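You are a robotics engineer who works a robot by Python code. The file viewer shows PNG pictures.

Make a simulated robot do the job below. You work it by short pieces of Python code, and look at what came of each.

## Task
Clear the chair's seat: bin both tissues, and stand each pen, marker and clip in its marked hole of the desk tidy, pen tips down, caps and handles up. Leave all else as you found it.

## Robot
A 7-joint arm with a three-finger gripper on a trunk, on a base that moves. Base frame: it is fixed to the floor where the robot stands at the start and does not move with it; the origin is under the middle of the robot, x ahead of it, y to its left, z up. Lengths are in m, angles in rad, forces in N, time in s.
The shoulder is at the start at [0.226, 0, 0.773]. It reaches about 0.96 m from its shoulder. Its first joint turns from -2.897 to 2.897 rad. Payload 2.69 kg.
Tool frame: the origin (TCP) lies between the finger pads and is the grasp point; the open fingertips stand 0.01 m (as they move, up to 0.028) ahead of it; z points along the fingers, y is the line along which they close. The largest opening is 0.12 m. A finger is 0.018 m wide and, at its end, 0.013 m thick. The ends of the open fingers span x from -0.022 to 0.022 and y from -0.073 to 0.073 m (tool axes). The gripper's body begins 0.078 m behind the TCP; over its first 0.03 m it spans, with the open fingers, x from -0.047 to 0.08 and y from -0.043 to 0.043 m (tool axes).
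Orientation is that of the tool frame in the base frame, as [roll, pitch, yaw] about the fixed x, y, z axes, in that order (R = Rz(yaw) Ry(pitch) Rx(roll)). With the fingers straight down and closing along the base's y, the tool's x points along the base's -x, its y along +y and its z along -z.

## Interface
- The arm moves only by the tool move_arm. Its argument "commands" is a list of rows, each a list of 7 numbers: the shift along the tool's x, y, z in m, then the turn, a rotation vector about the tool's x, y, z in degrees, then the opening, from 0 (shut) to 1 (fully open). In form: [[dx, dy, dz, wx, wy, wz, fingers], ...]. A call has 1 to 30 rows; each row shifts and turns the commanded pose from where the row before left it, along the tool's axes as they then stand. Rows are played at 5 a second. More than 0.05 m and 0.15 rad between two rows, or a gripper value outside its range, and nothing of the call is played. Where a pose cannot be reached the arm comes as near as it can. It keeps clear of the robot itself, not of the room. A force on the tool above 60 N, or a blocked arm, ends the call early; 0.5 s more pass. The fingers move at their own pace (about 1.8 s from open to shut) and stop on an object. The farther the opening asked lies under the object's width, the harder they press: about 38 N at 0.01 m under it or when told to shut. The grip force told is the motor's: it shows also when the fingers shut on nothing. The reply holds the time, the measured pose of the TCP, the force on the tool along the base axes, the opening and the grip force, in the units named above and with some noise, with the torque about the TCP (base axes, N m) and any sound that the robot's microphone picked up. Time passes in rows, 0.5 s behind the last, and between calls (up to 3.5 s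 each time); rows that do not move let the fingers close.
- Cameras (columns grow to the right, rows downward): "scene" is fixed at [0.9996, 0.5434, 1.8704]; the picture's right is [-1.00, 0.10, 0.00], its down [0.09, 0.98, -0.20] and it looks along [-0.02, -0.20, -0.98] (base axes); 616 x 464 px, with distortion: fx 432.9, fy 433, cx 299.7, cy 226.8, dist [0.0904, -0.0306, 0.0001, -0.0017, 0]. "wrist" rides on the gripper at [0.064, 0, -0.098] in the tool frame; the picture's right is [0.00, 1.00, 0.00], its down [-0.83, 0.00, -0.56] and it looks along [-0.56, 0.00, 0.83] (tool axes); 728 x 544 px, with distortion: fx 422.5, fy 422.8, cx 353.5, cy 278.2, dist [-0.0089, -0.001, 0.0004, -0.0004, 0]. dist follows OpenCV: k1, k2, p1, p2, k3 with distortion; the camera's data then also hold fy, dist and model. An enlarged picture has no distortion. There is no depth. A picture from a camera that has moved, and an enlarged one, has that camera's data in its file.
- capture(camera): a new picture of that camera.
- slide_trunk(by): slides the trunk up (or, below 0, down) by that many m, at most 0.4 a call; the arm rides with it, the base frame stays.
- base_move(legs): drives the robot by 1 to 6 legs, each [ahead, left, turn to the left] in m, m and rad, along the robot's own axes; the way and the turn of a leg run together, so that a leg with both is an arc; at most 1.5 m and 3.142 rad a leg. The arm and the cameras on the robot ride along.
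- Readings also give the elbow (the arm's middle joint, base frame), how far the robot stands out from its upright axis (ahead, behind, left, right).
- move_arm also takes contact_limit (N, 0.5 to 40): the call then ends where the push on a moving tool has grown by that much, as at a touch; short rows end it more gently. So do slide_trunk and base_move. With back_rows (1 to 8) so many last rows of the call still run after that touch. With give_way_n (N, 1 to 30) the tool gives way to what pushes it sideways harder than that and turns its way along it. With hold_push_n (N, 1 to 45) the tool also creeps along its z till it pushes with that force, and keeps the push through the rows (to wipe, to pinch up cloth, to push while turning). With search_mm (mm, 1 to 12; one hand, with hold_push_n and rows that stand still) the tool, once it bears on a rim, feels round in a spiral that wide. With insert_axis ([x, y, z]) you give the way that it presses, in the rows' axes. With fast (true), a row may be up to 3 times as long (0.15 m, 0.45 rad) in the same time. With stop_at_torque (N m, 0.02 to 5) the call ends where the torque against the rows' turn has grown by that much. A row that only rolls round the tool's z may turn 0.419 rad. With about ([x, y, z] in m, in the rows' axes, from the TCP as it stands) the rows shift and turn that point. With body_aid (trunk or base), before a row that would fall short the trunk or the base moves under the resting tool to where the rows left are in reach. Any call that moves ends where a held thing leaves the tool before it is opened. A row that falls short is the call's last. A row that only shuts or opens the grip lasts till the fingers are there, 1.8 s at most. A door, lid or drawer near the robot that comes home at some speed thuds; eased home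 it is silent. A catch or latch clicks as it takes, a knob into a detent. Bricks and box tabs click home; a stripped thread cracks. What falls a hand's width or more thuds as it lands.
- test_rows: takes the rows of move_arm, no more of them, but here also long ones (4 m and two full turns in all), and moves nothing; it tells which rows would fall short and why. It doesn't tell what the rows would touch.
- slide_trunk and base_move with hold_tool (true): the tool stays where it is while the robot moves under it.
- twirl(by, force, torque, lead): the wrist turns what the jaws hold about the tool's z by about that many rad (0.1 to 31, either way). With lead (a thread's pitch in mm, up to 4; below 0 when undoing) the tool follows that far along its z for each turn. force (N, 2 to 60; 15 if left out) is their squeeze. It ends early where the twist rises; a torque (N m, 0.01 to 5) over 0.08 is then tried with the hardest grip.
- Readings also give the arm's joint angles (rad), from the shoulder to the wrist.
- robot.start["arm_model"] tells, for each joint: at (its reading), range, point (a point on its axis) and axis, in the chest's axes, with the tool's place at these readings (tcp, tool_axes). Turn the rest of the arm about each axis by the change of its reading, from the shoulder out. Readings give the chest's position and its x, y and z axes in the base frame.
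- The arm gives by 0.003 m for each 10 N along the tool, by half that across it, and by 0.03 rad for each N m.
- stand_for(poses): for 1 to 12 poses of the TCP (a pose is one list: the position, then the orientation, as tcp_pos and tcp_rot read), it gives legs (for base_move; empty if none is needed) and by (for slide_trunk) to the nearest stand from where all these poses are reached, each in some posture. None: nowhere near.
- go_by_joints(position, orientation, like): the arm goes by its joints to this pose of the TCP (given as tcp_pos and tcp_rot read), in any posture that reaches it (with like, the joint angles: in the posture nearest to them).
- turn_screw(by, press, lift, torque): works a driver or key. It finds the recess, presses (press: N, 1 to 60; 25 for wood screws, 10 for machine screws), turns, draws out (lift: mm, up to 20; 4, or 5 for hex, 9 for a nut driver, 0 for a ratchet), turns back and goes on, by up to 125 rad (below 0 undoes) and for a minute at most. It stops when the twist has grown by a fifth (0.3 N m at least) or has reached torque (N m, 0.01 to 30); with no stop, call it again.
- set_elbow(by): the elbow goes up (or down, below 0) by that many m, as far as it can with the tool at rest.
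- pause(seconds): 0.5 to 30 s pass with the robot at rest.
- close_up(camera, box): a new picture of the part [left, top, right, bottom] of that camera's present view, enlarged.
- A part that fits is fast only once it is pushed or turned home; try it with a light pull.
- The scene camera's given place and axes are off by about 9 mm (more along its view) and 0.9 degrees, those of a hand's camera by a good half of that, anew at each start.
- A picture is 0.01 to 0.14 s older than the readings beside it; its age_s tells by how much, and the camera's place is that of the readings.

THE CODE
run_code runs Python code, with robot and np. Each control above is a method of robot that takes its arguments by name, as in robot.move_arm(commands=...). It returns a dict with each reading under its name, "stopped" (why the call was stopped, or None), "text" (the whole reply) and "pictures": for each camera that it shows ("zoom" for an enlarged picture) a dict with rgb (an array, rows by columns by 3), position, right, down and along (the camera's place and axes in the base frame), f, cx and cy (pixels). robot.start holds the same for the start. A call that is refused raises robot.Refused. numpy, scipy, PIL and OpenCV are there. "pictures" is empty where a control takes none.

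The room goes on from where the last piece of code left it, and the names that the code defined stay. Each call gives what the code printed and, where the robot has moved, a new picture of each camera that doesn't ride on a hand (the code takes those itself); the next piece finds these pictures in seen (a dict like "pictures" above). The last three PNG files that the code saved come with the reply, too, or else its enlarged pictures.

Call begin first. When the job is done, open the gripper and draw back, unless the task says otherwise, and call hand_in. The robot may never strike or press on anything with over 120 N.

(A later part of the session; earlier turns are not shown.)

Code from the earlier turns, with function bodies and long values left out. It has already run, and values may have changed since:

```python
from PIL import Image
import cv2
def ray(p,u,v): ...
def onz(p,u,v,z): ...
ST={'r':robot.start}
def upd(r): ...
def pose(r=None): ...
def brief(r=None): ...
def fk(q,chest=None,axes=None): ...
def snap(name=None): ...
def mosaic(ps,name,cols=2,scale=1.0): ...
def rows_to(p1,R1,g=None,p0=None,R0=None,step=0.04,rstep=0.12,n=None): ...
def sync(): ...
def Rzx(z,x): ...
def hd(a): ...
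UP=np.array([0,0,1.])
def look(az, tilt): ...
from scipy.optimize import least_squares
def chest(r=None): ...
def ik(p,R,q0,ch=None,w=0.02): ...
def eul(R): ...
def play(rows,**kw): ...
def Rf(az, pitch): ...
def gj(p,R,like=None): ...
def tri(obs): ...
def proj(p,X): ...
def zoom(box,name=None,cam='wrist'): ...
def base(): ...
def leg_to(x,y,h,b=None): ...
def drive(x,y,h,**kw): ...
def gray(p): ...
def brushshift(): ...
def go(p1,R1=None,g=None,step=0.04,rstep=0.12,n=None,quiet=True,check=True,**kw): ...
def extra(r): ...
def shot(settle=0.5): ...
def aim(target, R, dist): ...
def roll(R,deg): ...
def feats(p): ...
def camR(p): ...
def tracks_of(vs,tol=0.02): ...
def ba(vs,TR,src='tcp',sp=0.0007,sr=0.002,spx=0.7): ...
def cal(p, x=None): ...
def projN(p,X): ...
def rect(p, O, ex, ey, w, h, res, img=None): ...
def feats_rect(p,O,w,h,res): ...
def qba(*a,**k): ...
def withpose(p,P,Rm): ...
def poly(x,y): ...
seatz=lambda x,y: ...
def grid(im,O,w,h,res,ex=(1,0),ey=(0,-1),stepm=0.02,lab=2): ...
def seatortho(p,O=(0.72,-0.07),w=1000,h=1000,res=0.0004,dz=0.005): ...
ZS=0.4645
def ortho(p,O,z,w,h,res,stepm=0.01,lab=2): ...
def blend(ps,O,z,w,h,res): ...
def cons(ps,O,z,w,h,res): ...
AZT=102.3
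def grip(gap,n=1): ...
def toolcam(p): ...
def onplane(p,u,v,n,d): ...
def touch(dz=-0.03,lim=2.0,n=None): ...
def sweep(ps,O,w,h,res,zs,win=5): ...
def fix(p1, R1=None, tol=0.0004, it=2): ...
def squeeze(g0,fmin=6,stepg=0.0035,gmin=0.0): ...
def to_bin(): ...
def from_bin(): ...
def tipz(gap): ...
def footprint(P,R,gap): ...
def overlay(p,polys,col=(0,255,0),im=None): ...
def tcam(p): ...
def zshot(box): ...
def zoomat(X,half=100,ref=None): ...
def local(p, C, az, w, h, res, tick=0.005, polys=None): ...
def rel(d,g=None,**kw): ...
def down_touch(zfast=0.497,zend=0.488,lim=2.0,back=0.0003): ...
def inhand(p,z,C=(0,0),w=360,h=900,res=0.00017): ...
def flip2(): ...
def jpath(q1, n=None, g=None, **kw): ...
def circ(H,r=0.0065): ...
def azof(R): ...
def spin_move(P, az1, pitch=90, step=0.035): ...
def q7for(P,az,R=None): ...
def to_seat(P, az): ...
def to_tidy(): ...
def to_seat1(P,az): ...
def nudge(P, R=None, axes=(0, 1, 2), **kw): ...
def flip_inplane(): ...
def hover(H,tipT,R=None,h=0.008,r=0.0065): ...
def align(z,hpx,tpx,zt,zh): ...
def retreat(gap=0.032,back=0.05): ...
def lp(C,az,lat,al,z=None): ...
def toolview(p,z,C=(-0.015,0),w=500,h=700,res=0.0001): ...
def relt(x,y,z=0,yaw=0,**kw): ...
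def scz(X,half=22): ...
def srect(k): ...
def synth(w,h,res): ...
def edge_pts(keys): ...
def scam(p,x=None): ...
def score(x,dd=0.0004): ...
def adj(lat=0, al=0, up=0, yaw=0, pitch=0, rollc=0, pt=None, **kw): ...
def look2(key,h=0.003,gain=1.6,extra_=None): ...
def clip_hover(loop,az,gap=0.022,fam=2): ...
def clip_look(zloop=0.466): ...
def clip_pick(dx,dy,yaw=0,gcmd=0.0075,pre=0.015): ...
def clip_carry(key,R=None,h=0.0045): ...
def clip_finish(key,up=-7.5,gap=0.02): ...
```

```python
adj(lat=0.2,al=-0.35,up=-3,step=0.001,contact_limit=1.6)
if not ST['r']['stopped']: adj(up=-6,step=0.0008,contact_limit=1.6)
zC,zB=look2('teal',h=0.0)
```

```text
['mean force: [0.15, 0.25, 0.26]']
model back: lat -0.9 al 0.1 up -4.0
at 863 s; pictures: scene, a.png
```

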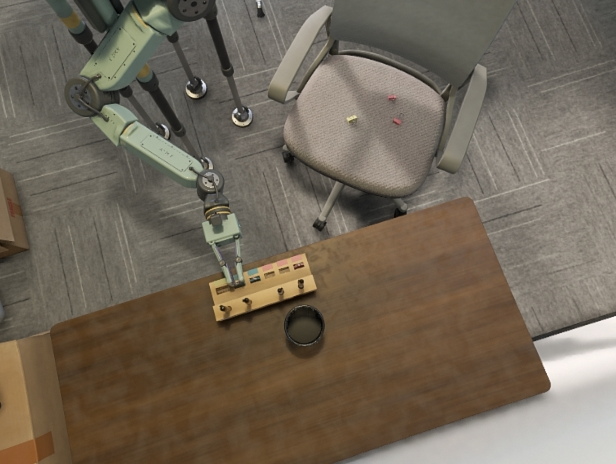

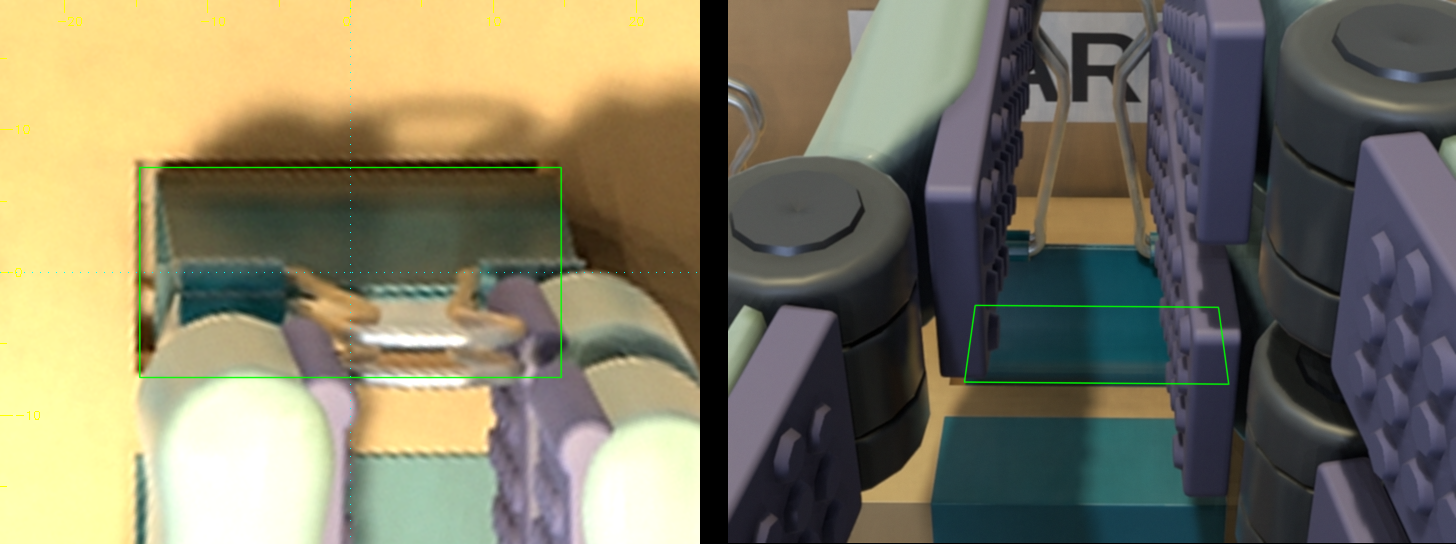

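```python
adj(lat=-0.5,up=-2,step=0.0008,contact_limit=1.6)
clip_finish('teal',up=-8,gap=0.022)
```

```text
STOPPED stopped in row 10: the force on the tool changed by as much as was asked; the commanded pose now lies on the row's line, as far along as the tool got
t 866.5 pos [1.1466, 0.4145, 0.8002] rot [0.029, -1.467, -1.385] F [-0.2, -0.6, -0.4] gap 0.0128 gf 9.7 q [2.079, 1.052, -1.957, 1.979, -0.913, -0.723, -1.292] stopped stopped in row 10: the force on the tool changed by as much as was asked; the commanded pose now lies on the row's line, as far along as the tool got
  err [ 0.0013 -0.0019  0.0016] [ 0.0003 -0.0056 -0.003 ] elbow [1.4601, -0.0568, 0.8319]
["stopped in row 10: the force on the tool changed by as much as was asked; the commanded pose now lies on the row's line, as far along as the tool got"]
['mean force: [0.18, 0.25, 0.33]']
model back: lat -1.1 al -1.2 up -11.5
gap 0.0216 gf 0.0 F [0.0, 0.3, 0.3] None ['mean force: [0.03, -0.14, -0.01]']
at 872 s; pictures: scene, a.png
```

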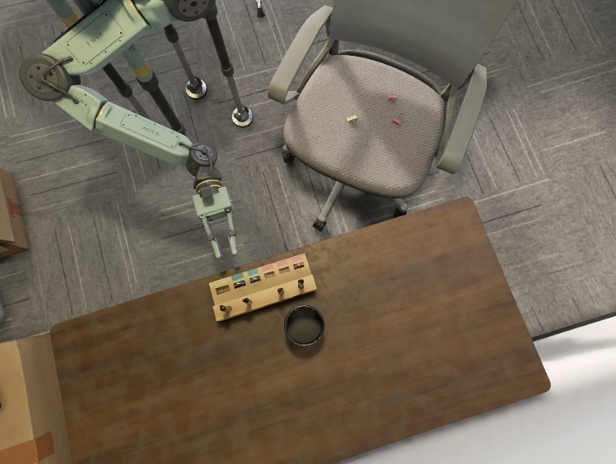

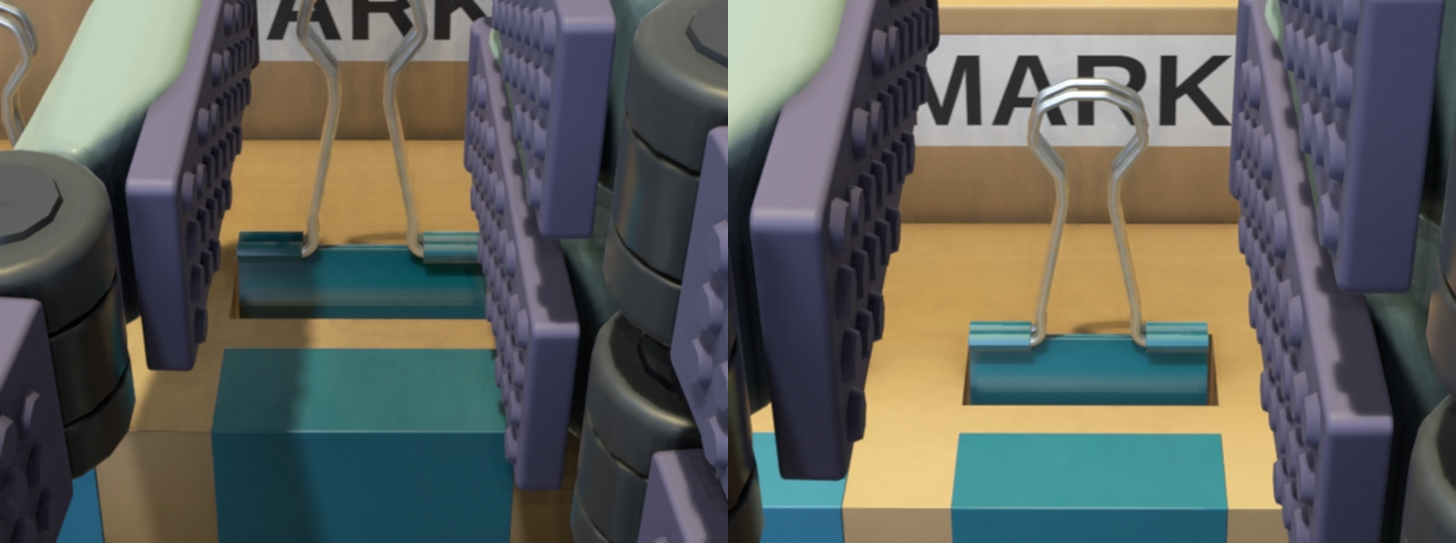

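```python
zb=zoom([320,10,480,130],cam='scene');c=scam(zb)
az=233.1;loop=np.array([0.588,-0.1144]);Pg=np.r_[loop+hd(az)[:2]*0.0055,0.492];Rg=Rf(az,90)
camb=[Pg+Rg@np.array([x,y,-0.098]) for x,y in((0.05,-0.025),(0.09,-0.025),(0.09,0.025),(0.05,0.025))]
Image.fromarray(np.hstack([grid(overlay(c,[camb]),(0,0),10,10,1)[:462],np.zeros((462,10,3),np.uint8)])).save('a.png')
Image.fromarray(local(c,np.array([0.6,-0.17,0.57]),90,700,600,0.0006,tick=0.02,polys=[camb])[0]).save('b.png')
```

```text
at 872 s; pictures: a.png, b.png
```

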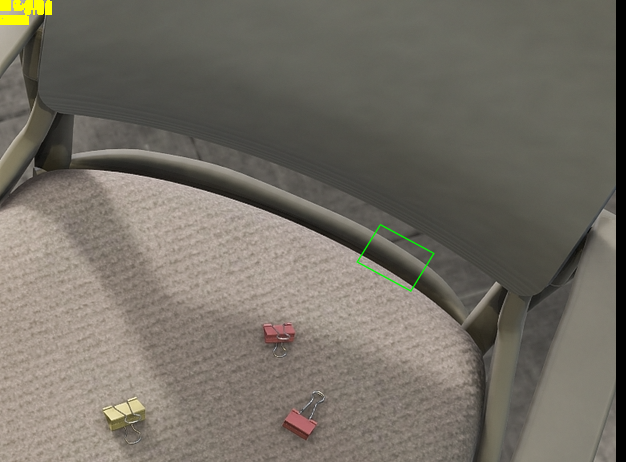

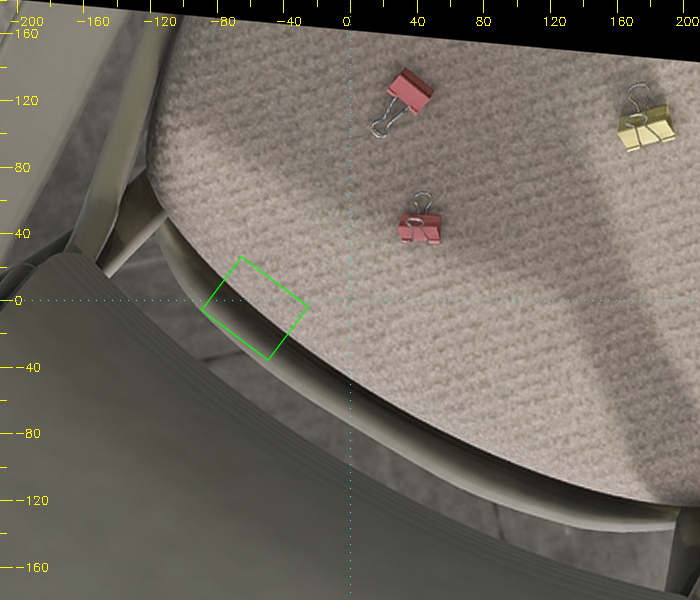

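```python
grip(0.022)
P0=Pg-hd(az)*0.07
to_seat([P0[0],P0[1],0.53],az)
go([Pg[0],Pg[1],0.52],Rf(az,90),step=0.005,contact_limit=2.5)
if not ST['r']['stopped']: go([Pg[0],Pg[1],0.503],step=0.004,contact_limit=2.5)
zz=clip_look()
zoom([360,30,460,130],'b.png',cam='scene');
```

```text
gap 0.0216 gf 0.1 F [0.4, -0.3, 0.3] None ['mean force: [0.25, 0.04, -0.64]']
q [ 0.1752  1.3001 -1.9176  1.2465  1.4076 -1.1638  2.666 ] az -126.9
t 889.4 pos [0.6267, -0.062, 0.5328] rot [3.141, 0.0, -2.217] F [0.6, 0.9, 0.0] gap 0.0216 gf 0.1 q [0.133, 1.393, -2.042, 1.243, 1.543, -1.072, 2.676] stopped None
[0.9254, 0.0464, 0.9424]
t 894.7 pos [0.5838, -0.1188, 0.5058] rot [3.139, -0.002, -2.217] F [0.7, -0.1, -0.6] gap 0.0216 gf 0.1 q [-0.079, 1.314, -2.009, 1.0, 1.576, -1.065, 2.648] stopped None
at 895 s; pictures: scene, a.png, b.png
```

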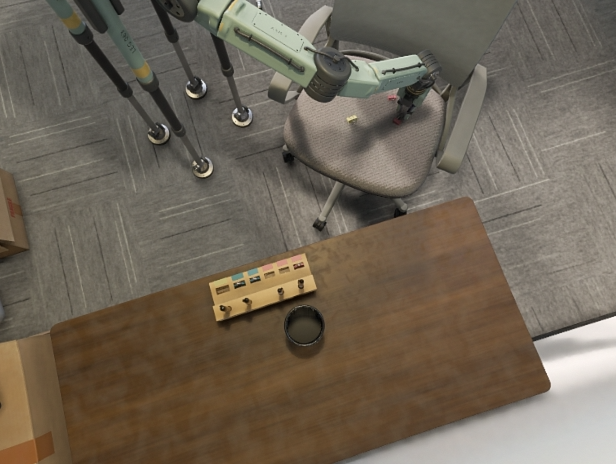

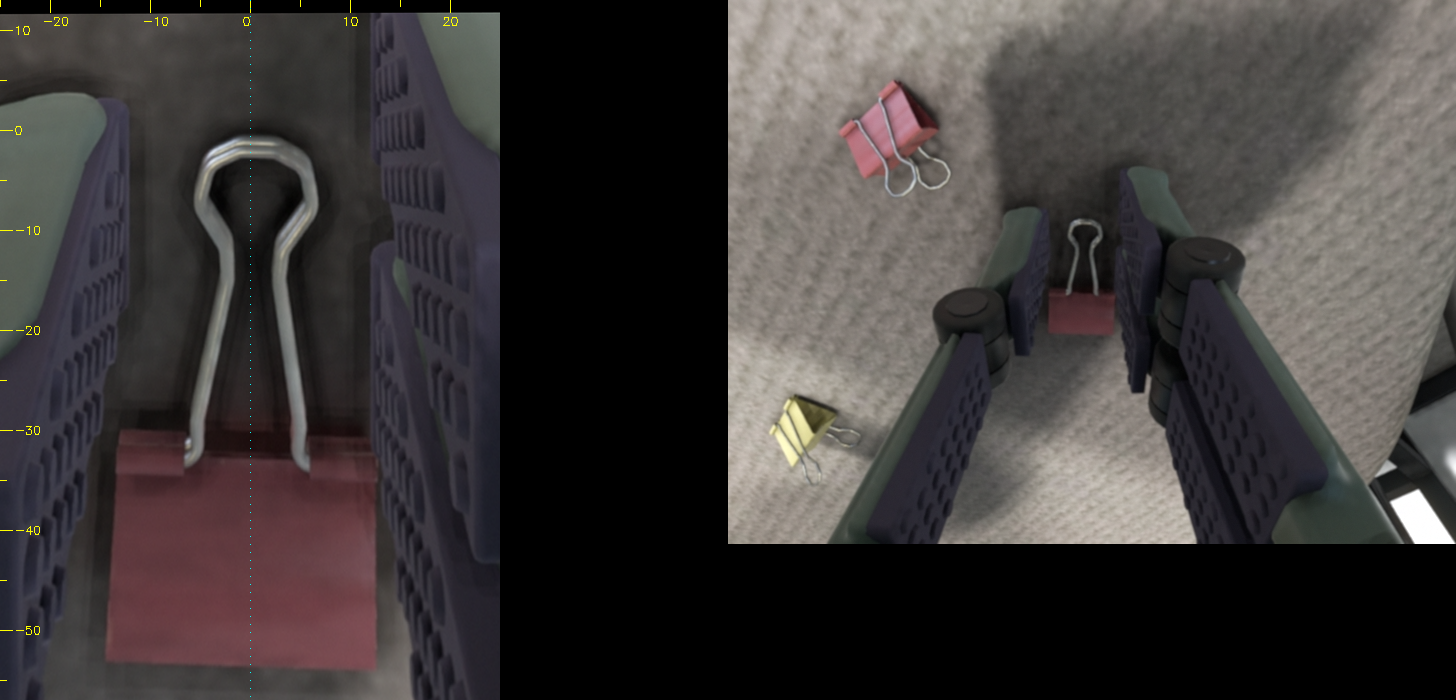

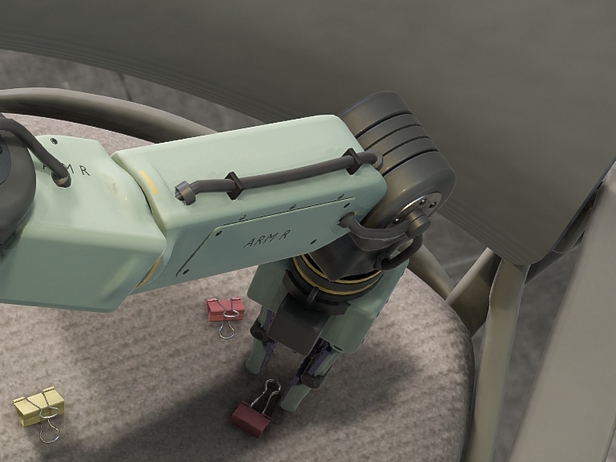

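```python
z2=clip_pick(-1.6,0.8,1.9)
```

```text
touch [0.5841, -0.1177, 0.492] ['mean force: [0.37, -0.33, 0.16]']
['mean force: [-0.09, 0.13, 2.47]']
['mean force: [0.09, -0.06, 1.76]']
gap 0.0112 gf 11.3 F [-0.8, 0.6, 1.0] None ['mean force: [0.14, -0.17, 0.83]']
t 903.7 pos [0.5851, -0.1167, 0.5033] rot [3.138, -0.003, -2.241] F [-0.5, -0.4, 0.4] gap 0.0112 gf 11.3 q [-0.073, 1.306, -1.997, 0.995, 1.566, -1.072, 2.669] stopped None
at 904 s; pictures: scene, a.png
```

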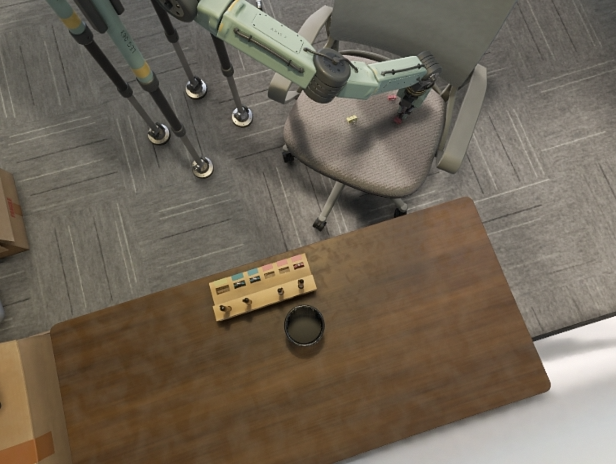

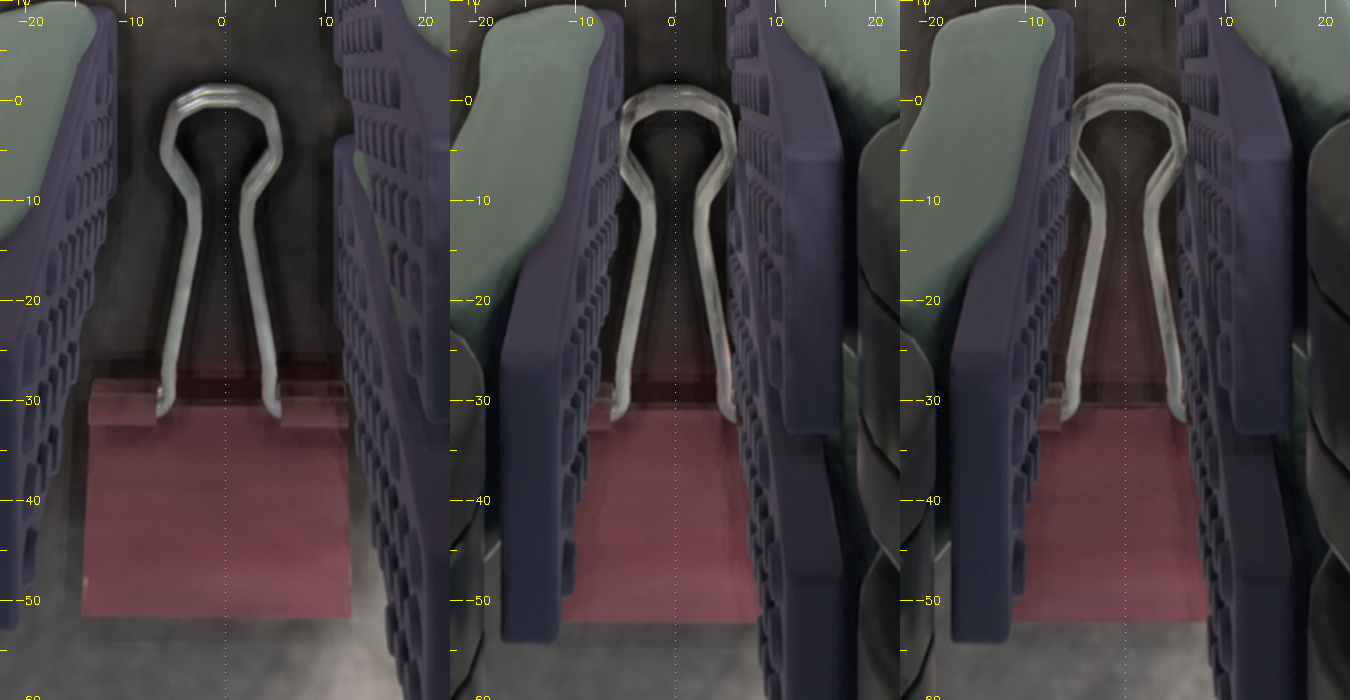

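```python
backT=np.array([-0.0435,-0.0003,0.0222])
rel(-hd(az)*0.04+UP*0.03,step=0.012);rel(-hd(az)*0.04+UP*0.04);to_tidy()
zC,zB=clip_carry('p2',R=Rf(AZT,-6))
```

```text
t 918.9 pos [1.0034, 0.3008, 0.9667] rot [-3.123, -1.219, 1.897] F [-0.7, -0.1, 0.5] gap 0.0112 gf 11.5 q [1.74, 1.531, -1.463, 2.463, 0.454, -1.302, -1.775] stopped None
  err [ 0.0034  0.0008 -0.0033] [-0.0047  0.0051 -0.0054] elbow [1.4355, 0.0666, 1.0078]
t 918.9 pos [1.0034, 0.3008, 0.9667] rot [-3.123, -1.219, 1.897] F [-0.7, -0.1, 0.5] gap 0.0112 gf 11.5 q [1.74, 1.531, -1.463, 2.463, 0.454, -1.302, -1.775] stopped None
[1.4355, 0.0666, 1.0078]
t 920.3 pos [1.0408, 0.3714, 0.8933] rot [-0.05, -1.463, -1.307] F [-1.0, 0.2, -1.1] gap 0.0112 gf 11.4 q [1.812, 1.199, -1.864, 2.225, -0.585, -1.126, -1.522] stopped None
  err [ 0.0027 -0.0007 -0.0031] [ 0.0017  0.0059 -0.0006] elbow [1.4329, 0.0262, 0.8811]
t 923.7 pos [1.035, 0.3901, 0.8101] rot [0.032, -1.466, -1.382] F [0.6, -0.6, 0.0] gap 0.0112 gf 11.2 q [1.787, 1.101, -1.977, 2.037, -0.789, -1.051, -1.384] stopped None
  err [ 0.0031 -0.0014 -0.0024] [0.0013 0.0032 0.0004] elbow [1.4161, 0.0209, 0.845]
['mean force: [0.01, 0.35, 0.02]']
model back: lat 0.5 al -1.9 up 3.6
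at 924 s; pictures: scene, a.png
```

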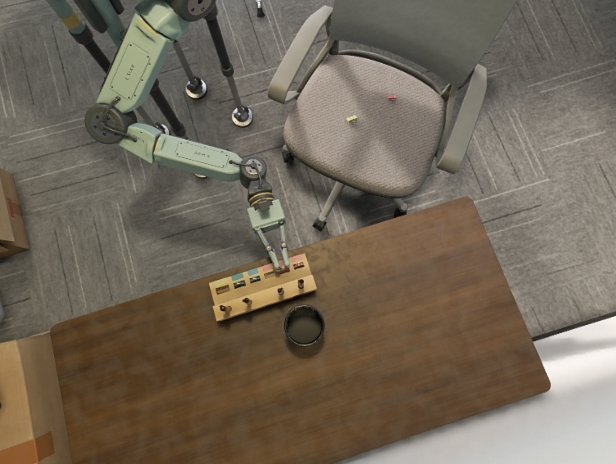

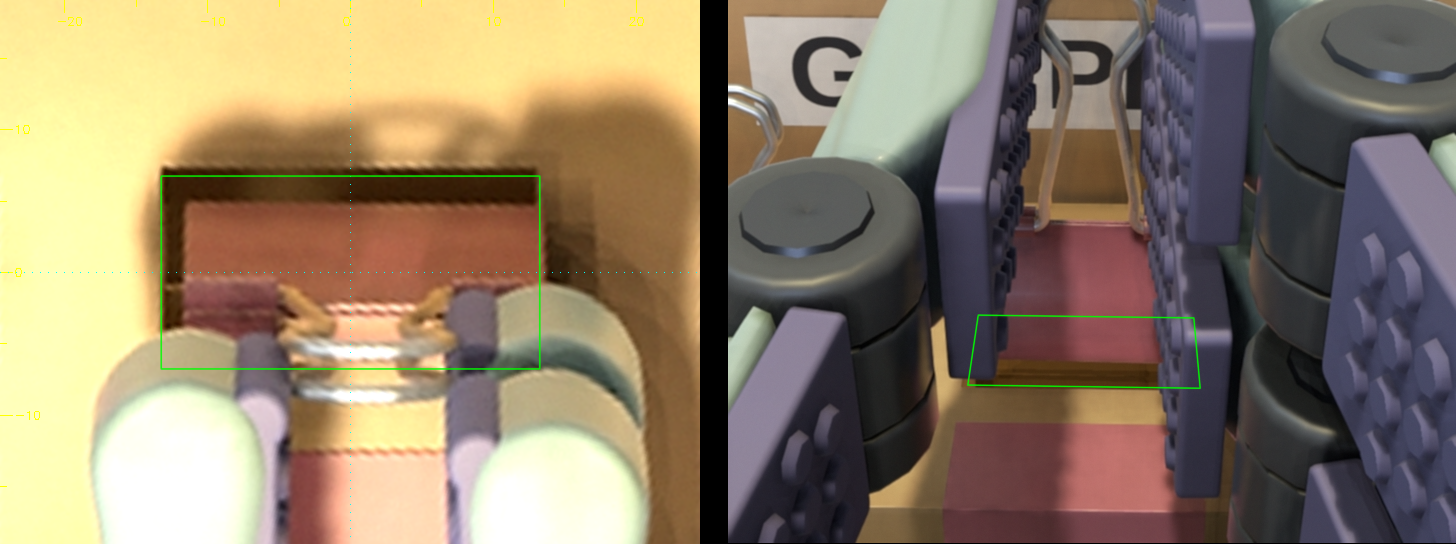

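```python
adj(lat=-1.0,al=1.4,up=-1.2,step=0.001,contact_limit=2.0)
zC,zB=look2('p2')
```

```text
t 925.1 pos [1.0347, 0.3912, 0.8093] rot [0.032, -1.466, -1.381] F [-0.3, 0.3, 1.3] gap 0.0112 gf 11.4 q [1.784, 1.1, -1.976, 2.032, -0.789, -1.049, -1.382] stopped None
  err [ 0.004  -0.0015 -0.002 ] [0.0013 0.0032 0.0014] elbow [1.4143, 0.0246, 0.8432]
['mean force: [-0.14, -0.28, -0.24]']
model back: lat 0.8 al -0.7 up 2.7
at 926 s; pictures: scene, a.png
```

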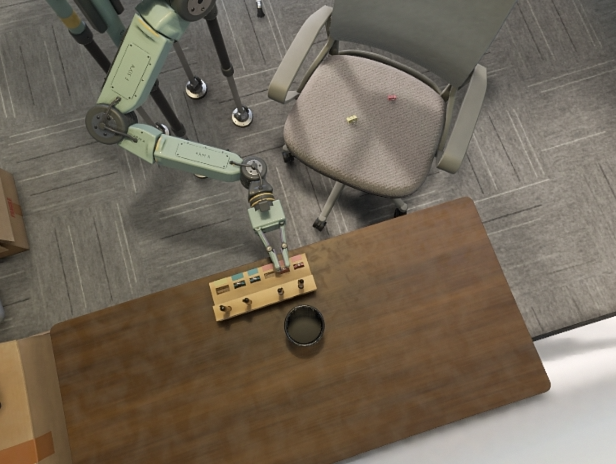

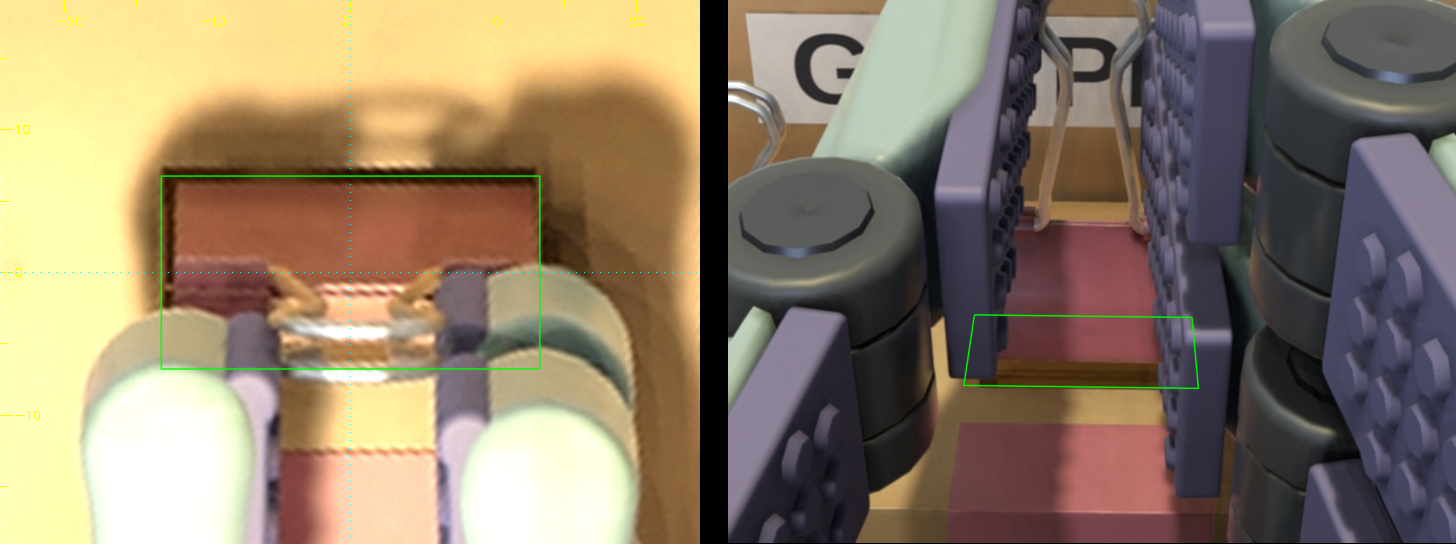

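```python
adj(lat=-0.35,al=-0.1,up=-1,step=0.001,contact_limit=1.6)
adj(up=-6,step=0.0008,contact_limit=1.6)
zC,zB=look2('p2',h=0.0)
```

```text
['mean force: [0.3, -0.11, 0.02]']
model back: lat -0.2 al 0.5 up -3.8
at 929 s; pictures: scene, a.png
```

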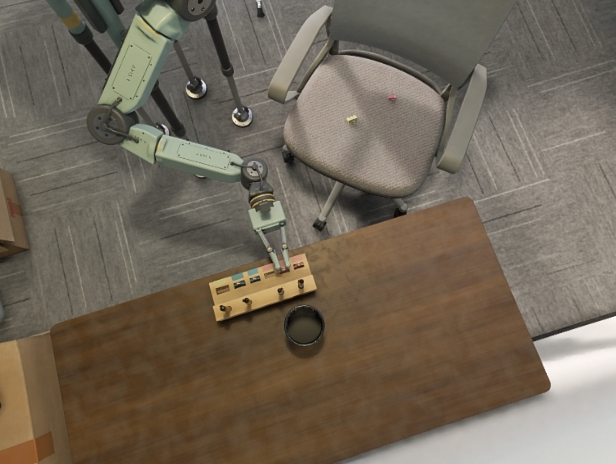

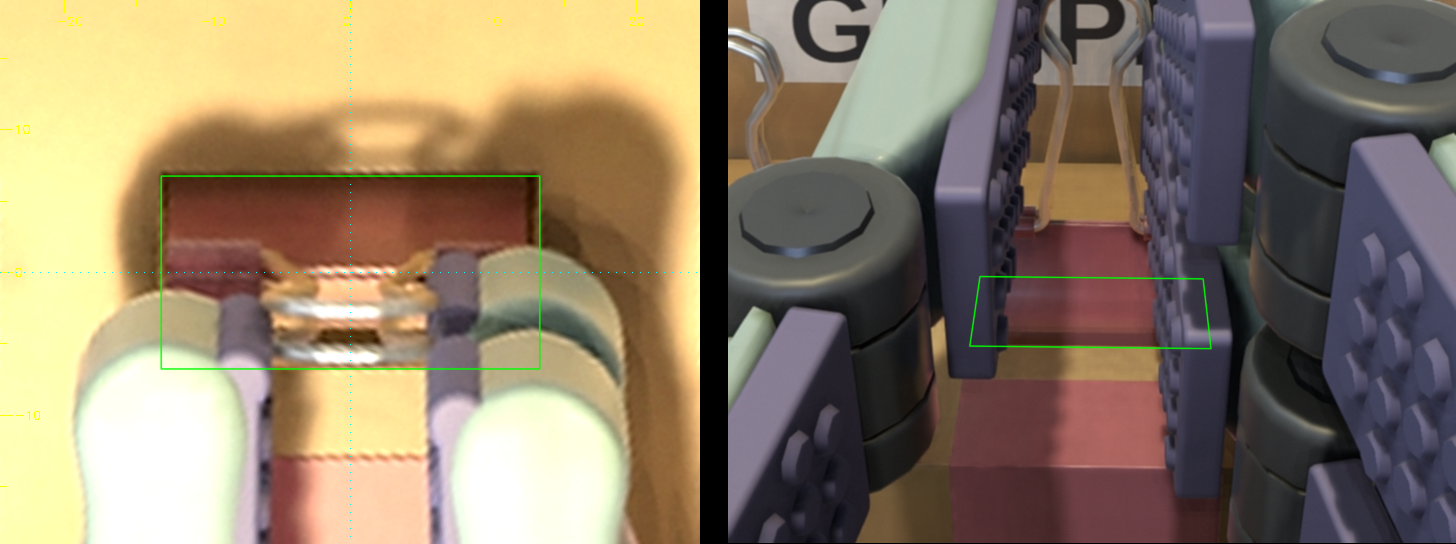

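```python
adj(al=-0.6,up=-1.5,step=0.0008,contact_limit=1.6)
clip_finish('p2',up=-7)
import shutil;shutil.copy('a.png','c.png')
Cy=np.array([0.761,-0.108,0.474]);azy=103
grip(0.09)
to_seat([Cy[0],Cy[1],0.60],azy)
yv=[]
for dx,dy in ((-0.035,0),(0.05,0.0)):
    P=Cy+hd(azy)*dx+hd(azy-90)*dy;go([P[0],P[1],0.54]);shot();yv.append(zoomat(Cy,85))
go([Cy[0]+0.01,Cy[1]+0.02,0.60],Rf(azy+50,85))
R=Rf(azy+90,22);go(aim(Cy,R,0.23)+[0,0,0.0],R,step=0.02);shot();yv.append(zoomat(Cy,60));brief();print(ST['r']['elbow'])
R=Rf(azy+90,56);go(aim(Cy,R,0.20),R,step=0.02);shot();yv.append(zoomat(Cy,65));brief()
mosaic(yv,'a.png')
```

```text
t 929.5 pos [1.0335, 0.3914, 0.7998] rot [0.035, -1.466, -1.385] F [0.6, 0.7, 0.1] gap 0.0112 gf 11.7 q [1.782, 1.087, -1.988, 2.016, -0.81, -1.047, -1.37] stopped None
  err [ 0.003  -0.0005 -0.003 ] [0.0014 0.0029 0.0004] elbow [1.4134, 0.0226, 0.8406]
STOPPED stopped in row 8: the force on the tool changed by as much as was asked; the commanded pose now lies on the row's line, as far along as the tool got
t 931.7 pos [1.0332, 0.3905, 0.795] rot [0.036, -1.465, -1.387] F [-0.6, -0.3, 0.6] gap 0.0112 gf 11.8 q [1.782, 1.082, -1.995, 2.007, -0.824, -1.047, -1.361] stopped stopped in row 8: the force on the tool changed by as much as was asked; the commanded pose now lies on the row's line, as far along as the tool got
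  err [ 0.0027 -0.0014 -0.0008] [ 0.0024  0.003  -0.0006] elbow [1.411, 0.0201, 0.8376]
["stopped in row 8: the force on the tool changed by as much as was asked; the commanded pose now lies on the row's line, as far along as the tool got"]
['mean force: [-0.15, 0.23, 0.51]']
model back: lat -0.9 al -1.0 up -11.4
gap 0.0202 gf 0.0 F [-1.0, -0.2, 0.3] None ['mean force: [0.25, 0.15, 0.18]']
gap 0.0896 gf 0.0 F [-0.5, -0.5, 0.1] None ['mean force: [0.14, 0.21, -0.08]']
q [ 0.447   1.4597 -1.9944  1.9181  1.3089 -1.2171 -0.9573] az 103
t 946.8 pos [0.7604, -0.1076, 0.6042] rot [-3.141, -0.002, 1.8] F [-0.3, -0.1, 0.6] gap 0.0896 gf 0.0 q [0.485, 1.372, -1.939, 1.916, 1.246, -1.302, -0.988] stopped None
  err [-0.0006  0.0004  0.0042] [0.0018 0.001  0.0023] elbow [1.0219, 0.1204, 0.9417]
t 946.8 pos [0.7604, -0.1076, 0.6042] rot [-3.141, -0.002, 1.8] F [-0.3, -0.1, 0.6] gap 0.0896 gf 0.0 q [0.485, 1.372, -1.939, 1.916, 1.246, -1.302, -0.988] stopped None
[1.0219, 0.1204, 0.9417]
t 949.1 pos [0.7488, -0.0575, 0.5439] rot [-3.139, 0.001, 1.798] F [-0.9, 0.3, -0.6] gap 0.0896 gf 0.1 q [0.51, 1.306, -2.005, 1.733, 1.215, -1.201, -1.15] stopped None
  err [-0.001   0.0018  0.0039] [-0.0016  0.0023  0.0003] elbow [1.0302, 0.1156, 0.9205]
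t 954.1 pos [0.8212, -0.0947, 0.5723] rot [-3.138, -1.185, -2.92] F [0.3, 0.3, 1.4] gap 0.0896 gf 0.2 q [1.517, 1.026, -2.532, 2.086, -0.834, -0.129, -1.703] stopped None
  err [-0.0005 -0.0007  0.0041] [-0.0009 -0.0021 -0.002 ] elbow [1.3407, 0.05, 0.8136]
t 954.6 pos [0.821, -0.0946, 0.5721] rot [-3.13, -1.186, -2.927] F [-0.8, 0.1, 0.1] gap 0.0896 gf 0.0 q [1.515, 1.028, -2.532, 2.086, -0.833, -0.131, -1.702] stopped None
[1.3456, 0.0491, 0.8165]
t 956.5 pos [0.7587, -0.1083, 0.5599] rot [-3.137, -0.594, -2.921] F [0.1, 0.4, 0.5] gap 0.0896 gf 0.0 q [0.545, 1.557, -2.405, 2.101, 0.248, -0.611, -1.705] stopped None
at 956 s; pictures: scene, c.png, a.png
```

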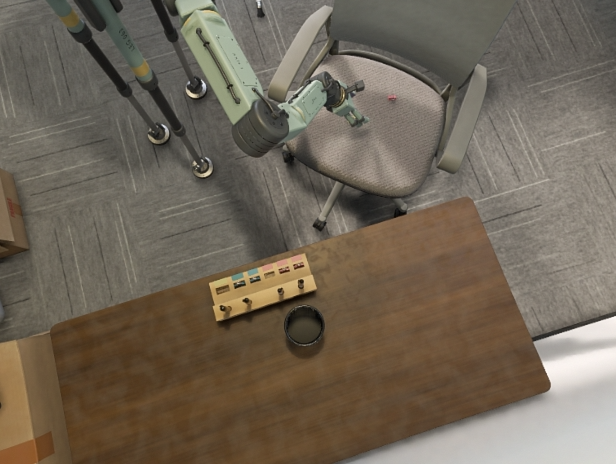

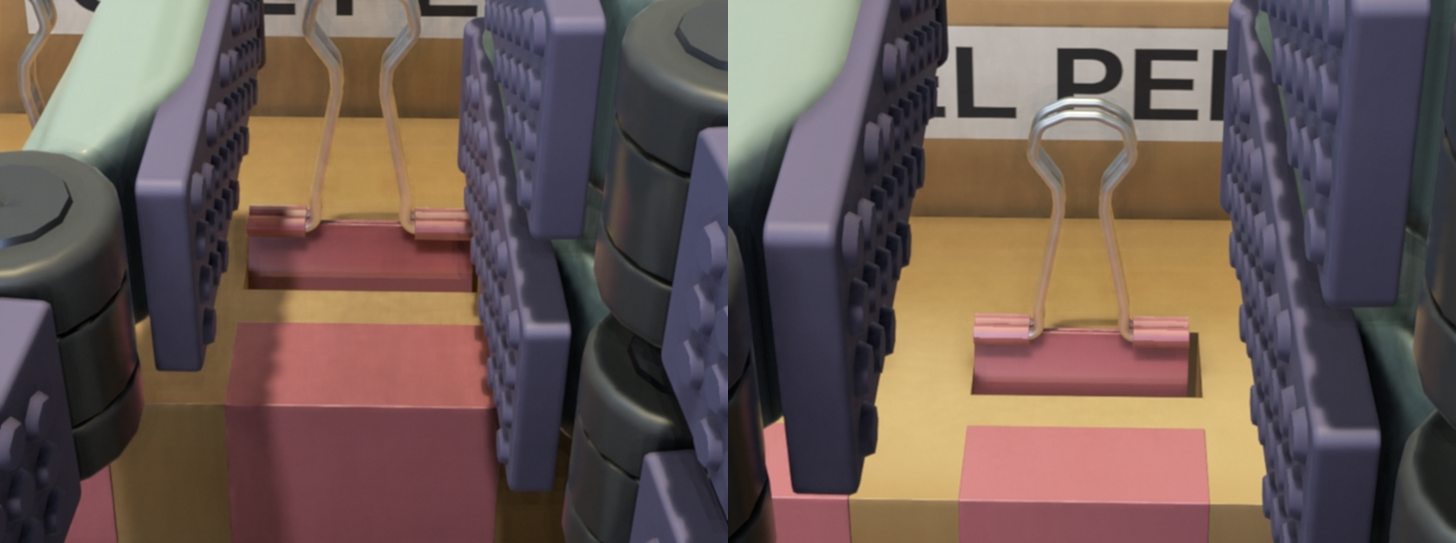

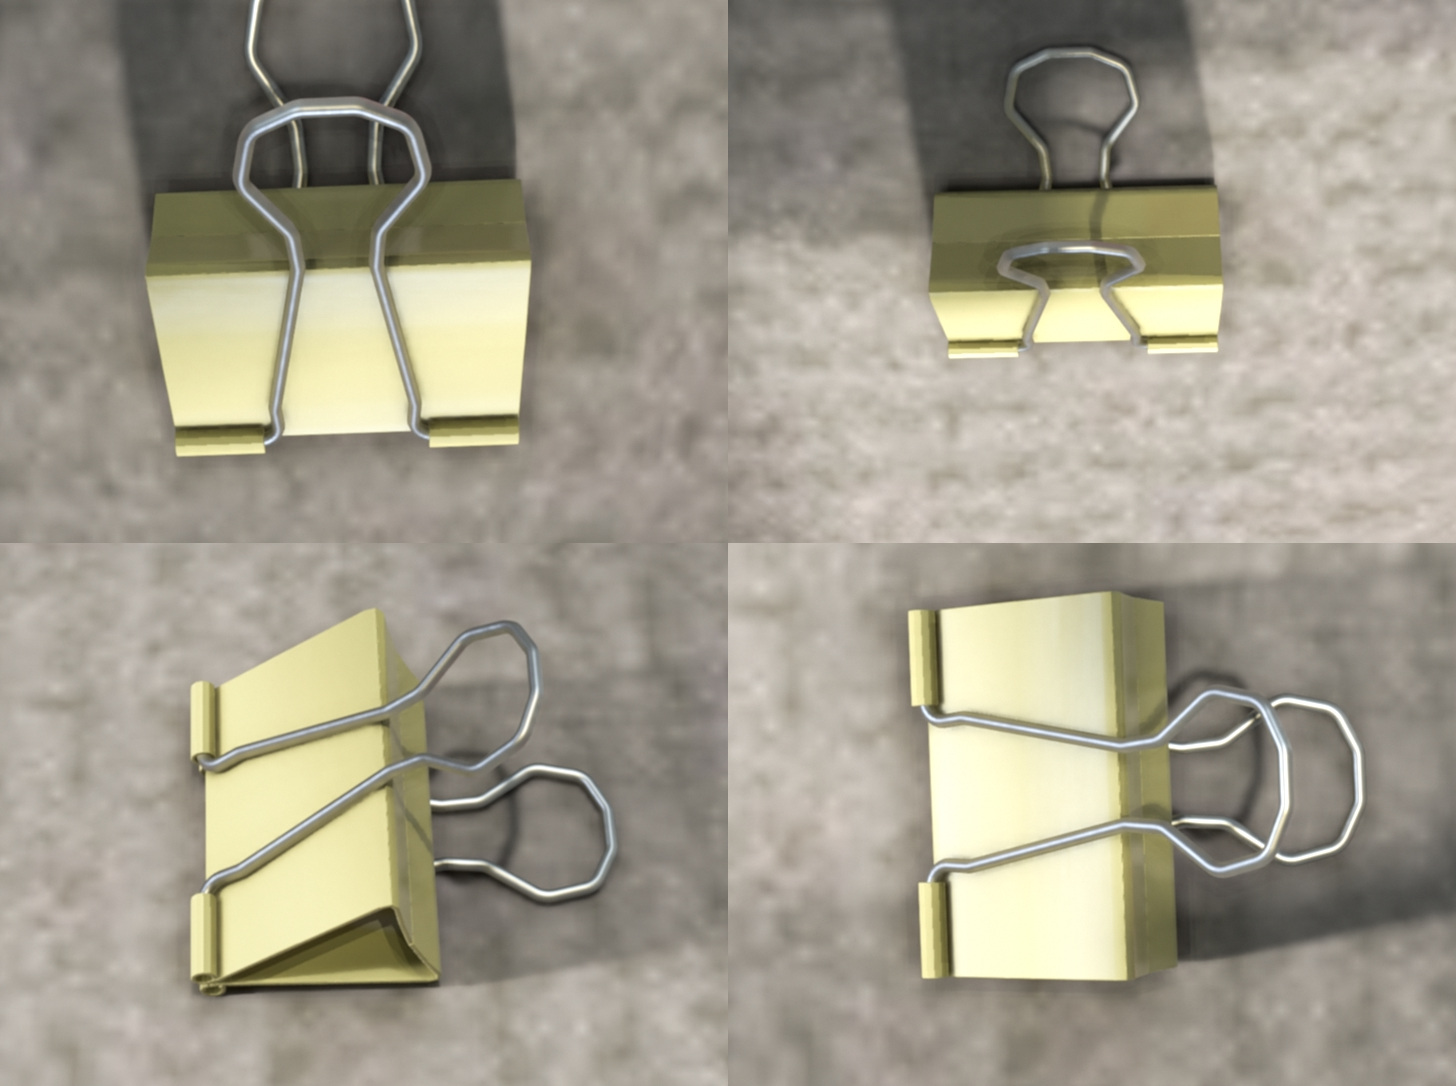

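```python
PT={'rollE':[(518,430),(490,345),(203,432),(208,434)],'rollW':[(176,441),(220,349),(203,139),(193,68)],
'topE':[(531,260),(495,284),(393,364),(402,437)],'topW':[(146,275),(202,292),(378,66),(390,49)],'botE':[(521,181),(489,185),(438,438),(448,423)],
'upE':[(424,170),(411,266),(476,224),(494,329)],'upW':[(240,177),(275,268),(463,95),(486,150)],'loE':[(417,43),(407,103),(545,356),(560,316)],'loW':[(252,49),(281,105),(535,225),(553,158)]}
def multi(vs,PT):
    cs=[tcam(v) for v in vs];ks=list(PT);X0=np.array([tri([(c,*uv) for c,uv in zip(cs,PT[k]) if uv])[0] for k in ks])
    def f(x):
        X=x[:3*len(ks)].reshape(-1,3);D=x[3*len(ks):].reshape(-1,3);e=[]
        for i,k in enumerate(ks):
            for j,uv in enumerate(PT[k]):
                if uv: e+=list((proj(cs[j],X[i]-D[j])-uv)/2)
        return np.r_[e,D.ravel()/0.0008]
    s=least_squares(f,np.r_[X0.ravel(),np.zeros(3*len(vs))],x_scale=1e-3,loss='soft_l1');print('rms',np.sqrt((s.fun**2).mean()))
    return dict(zip(ks,s.x[:3*len(ks)].reshape(-1,3)))
Y=multi(yv,PT)
w=(Y['rollE']-Y['rollW'])+(Y['topE']-Y['topW']);azy=np.degrees(np.arctan2(w[1],w[0]))+90;O=(Y['rollE']+Y['rollW'])/2;print(azy,O)
for k,v in Y.items(): print(k,np.round([(v-O)@hd(azy-90)*1000,(v-O)@hd(azy)*1000,(v[2]-ZS)*1000],1))
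```

```text
rms 0.5968847032764153
105.11658331698823 [ 0.7625 -0.1227  0.4689]
rollE [15.9  0.   4.5]
rollW [-15.9  -0.    4.4]
topE [15.9 16.6 15.4]
topW [-15.9  16.6  15.6]
botE [15.9 20.8  2.1]
upE [ 7.  24.3 22.7]
upW [-7.1 24.1 22.2]
loE [ 7.  31.2  0.9]
loW [-7.  31.3  1.3]
at 956 s; pictures: none, as the robot has not moved
```

```python
ALPHA=25
Ly=(Y['upE']+Y['upW'])/2;Rg=Rf(azy,90+ALPHA);pinT=np.array([-0.007,0,0.0232])
go([Cy[0]+0.01,Cy[1]+0.03,0.60],Rf(azy+45,85));go([Cy[0],Cy[1]+0.04,0.58],Rf(azy,95))
grip(0.027)
go(Ly-Rg@(pinT+[0,0,0.04]),Rg,step=0.02);upd(robot.pause(seconds=0.5))
nudge(Ly-Rg@(pinT+[0,0,0.012]),Rg,step=0.006,contact_limit=2.0)
a=shot();zz=zshot([265,170,445,340]);brief();print(ST['r']['elbow'])
def dots(p,pts,im=None,col=(255,0,255)):
    im=(p['rgb'] if im is None else im).copy()
    for X in pts:
        u,v=proj(p,X);cv2.circle(im,(int(u*16),int(v*16)),48,col,1,cv2.LINE_AA,4)
    return im
lt=zz['R'].T@(Ly-zz['tcp']);print('loop in tool',lt)
mosaic([toolview(zz,lt[2],C=(-0.01,0),h=500),dots(tcam(zz),Y.values())],'a.png')
```

```text
t 958.5 pos [0.7689, -0.0785, 0.6037] rot [-3.14, -0.087, 2.616] F [0.6, 0.5, 0.6] gap 0.0896 gf 0.0 q [0.379, 1.724, -2.229, 1.984, 1.328, -0.897, -1.651] stopped None
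  err [-0.0021 -0.0005  0.0037] [-0.0015  0.0006 -0.0039] elbow [0.9916, 0.1104, 1.0616]
t 960.2 pos [0.7604, -0.0667, 0.5838] rot [-3.137, 0.09, 1.831] F [0.1, 0.3, 0.6] gap 0.0896 gf 0.1 q [0.428, 1.597, -2.169, 1.805, 1.545, -0.944, -1.182] stopped None
  err [-0.0006  0.0013  0.0038] [-0.0038  0.0037 -0.004 ] elbow [1.0043, 0.1177, 1.0228]
gap 0.0269 gf 0.3 F [0.0, -0.7, -0.9] None ['mean force: [-0.09, 0.01, 0.01]']
t 965.1 pos [0.7521, -0.0796, 0.517] rot [-3.14, 0.437, 1.836] F [0.1, 0.5, 0.4] gap 0.0269 gf 0.0 q [0.463, 1.3, -2.082, 1.44, 1.841, -1.038, -1.686] stopped None
[1.0225, 0.1074, 0.9183]
loop in tool [-0.0056 -0.0012  0.0358]
at 965 s; pictures: scene, a.png
```

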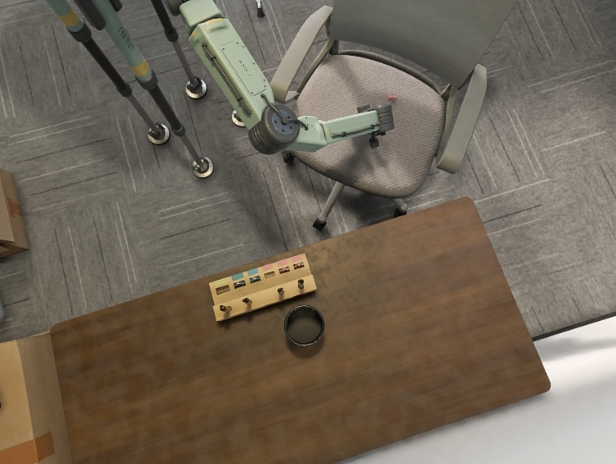

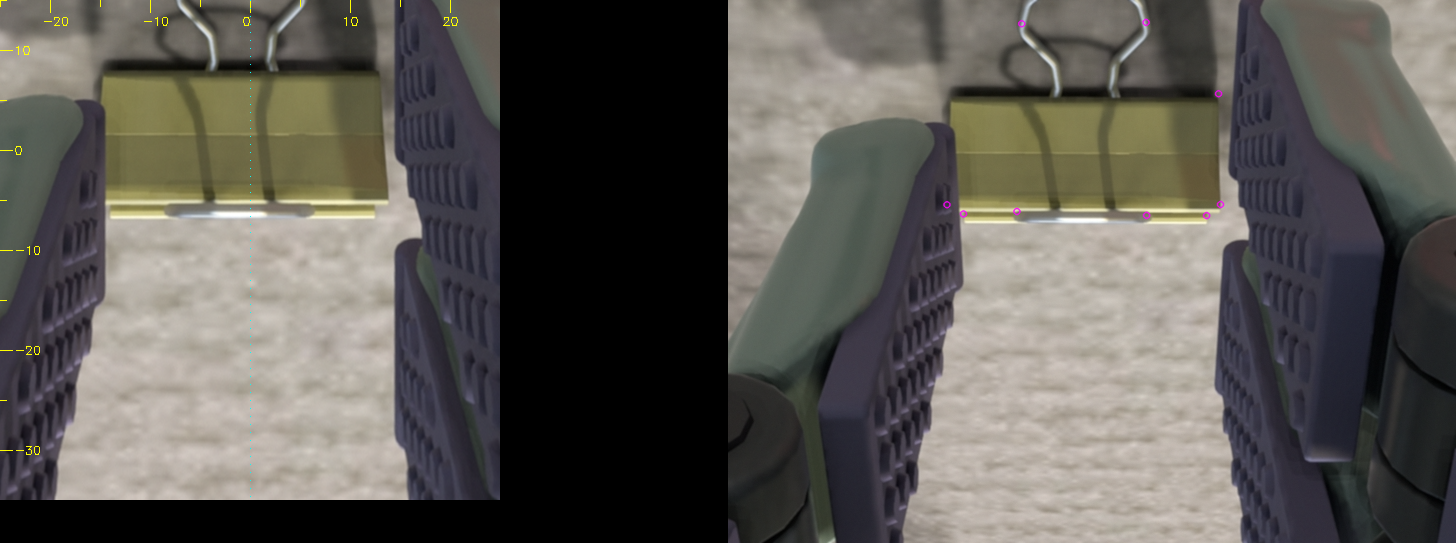

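```python
relt(1.0,-1.1,12.6,step=0.002,contact_limit=2.0);upd(robot.pause(seconds=0.6));brief()
BOXV=[275,160,435,300]
z0=zshot(BOXV)
rel([0,0,0],g=0.0185/0.12,n=2);grip(0.0105,n=3)
z1=zshot(BOXV);Pk,Rk=pose()
rel([0,0,0.012],step=0.003);upd(robot.pause(seconds=0.5));brief()
z2=zshot(BOXV)
mosaic([dots(tcam(z0),Y.values()),z1,z2],'a.png',cols=3,scale=0.8)
```

```text
t 967.4 pos [0.7501, -0.083, 0.5045] rot [-3.14, 0.437, 1.836] F [1.6, -0.9, -0.5] gap 0.0269 gf 0.1 q [0.449, 1.276, -2.084, 1.417, 1.827, -1.03, -1.688] stopped None
['mean force: [-0.07, 0.23, 0.27]']
gap 0.0143 gf 10.5 F [-0.1, -0.2, -0.8] None ['mean force: [-0.12, 0.05, -0.21]']
t 970.9 pos [0.7507, -0.0841, 0.5167] rot [-3.14, 0.437, 1.836] F [0.7, -0.1, -1.3] gap 0.0143 gf 11.1 q [0.454, 1.304, -2.087, 1.445, 1.843, -1.028, -1.676] stopped None
at 971 s; pictures: scene, a.png
```

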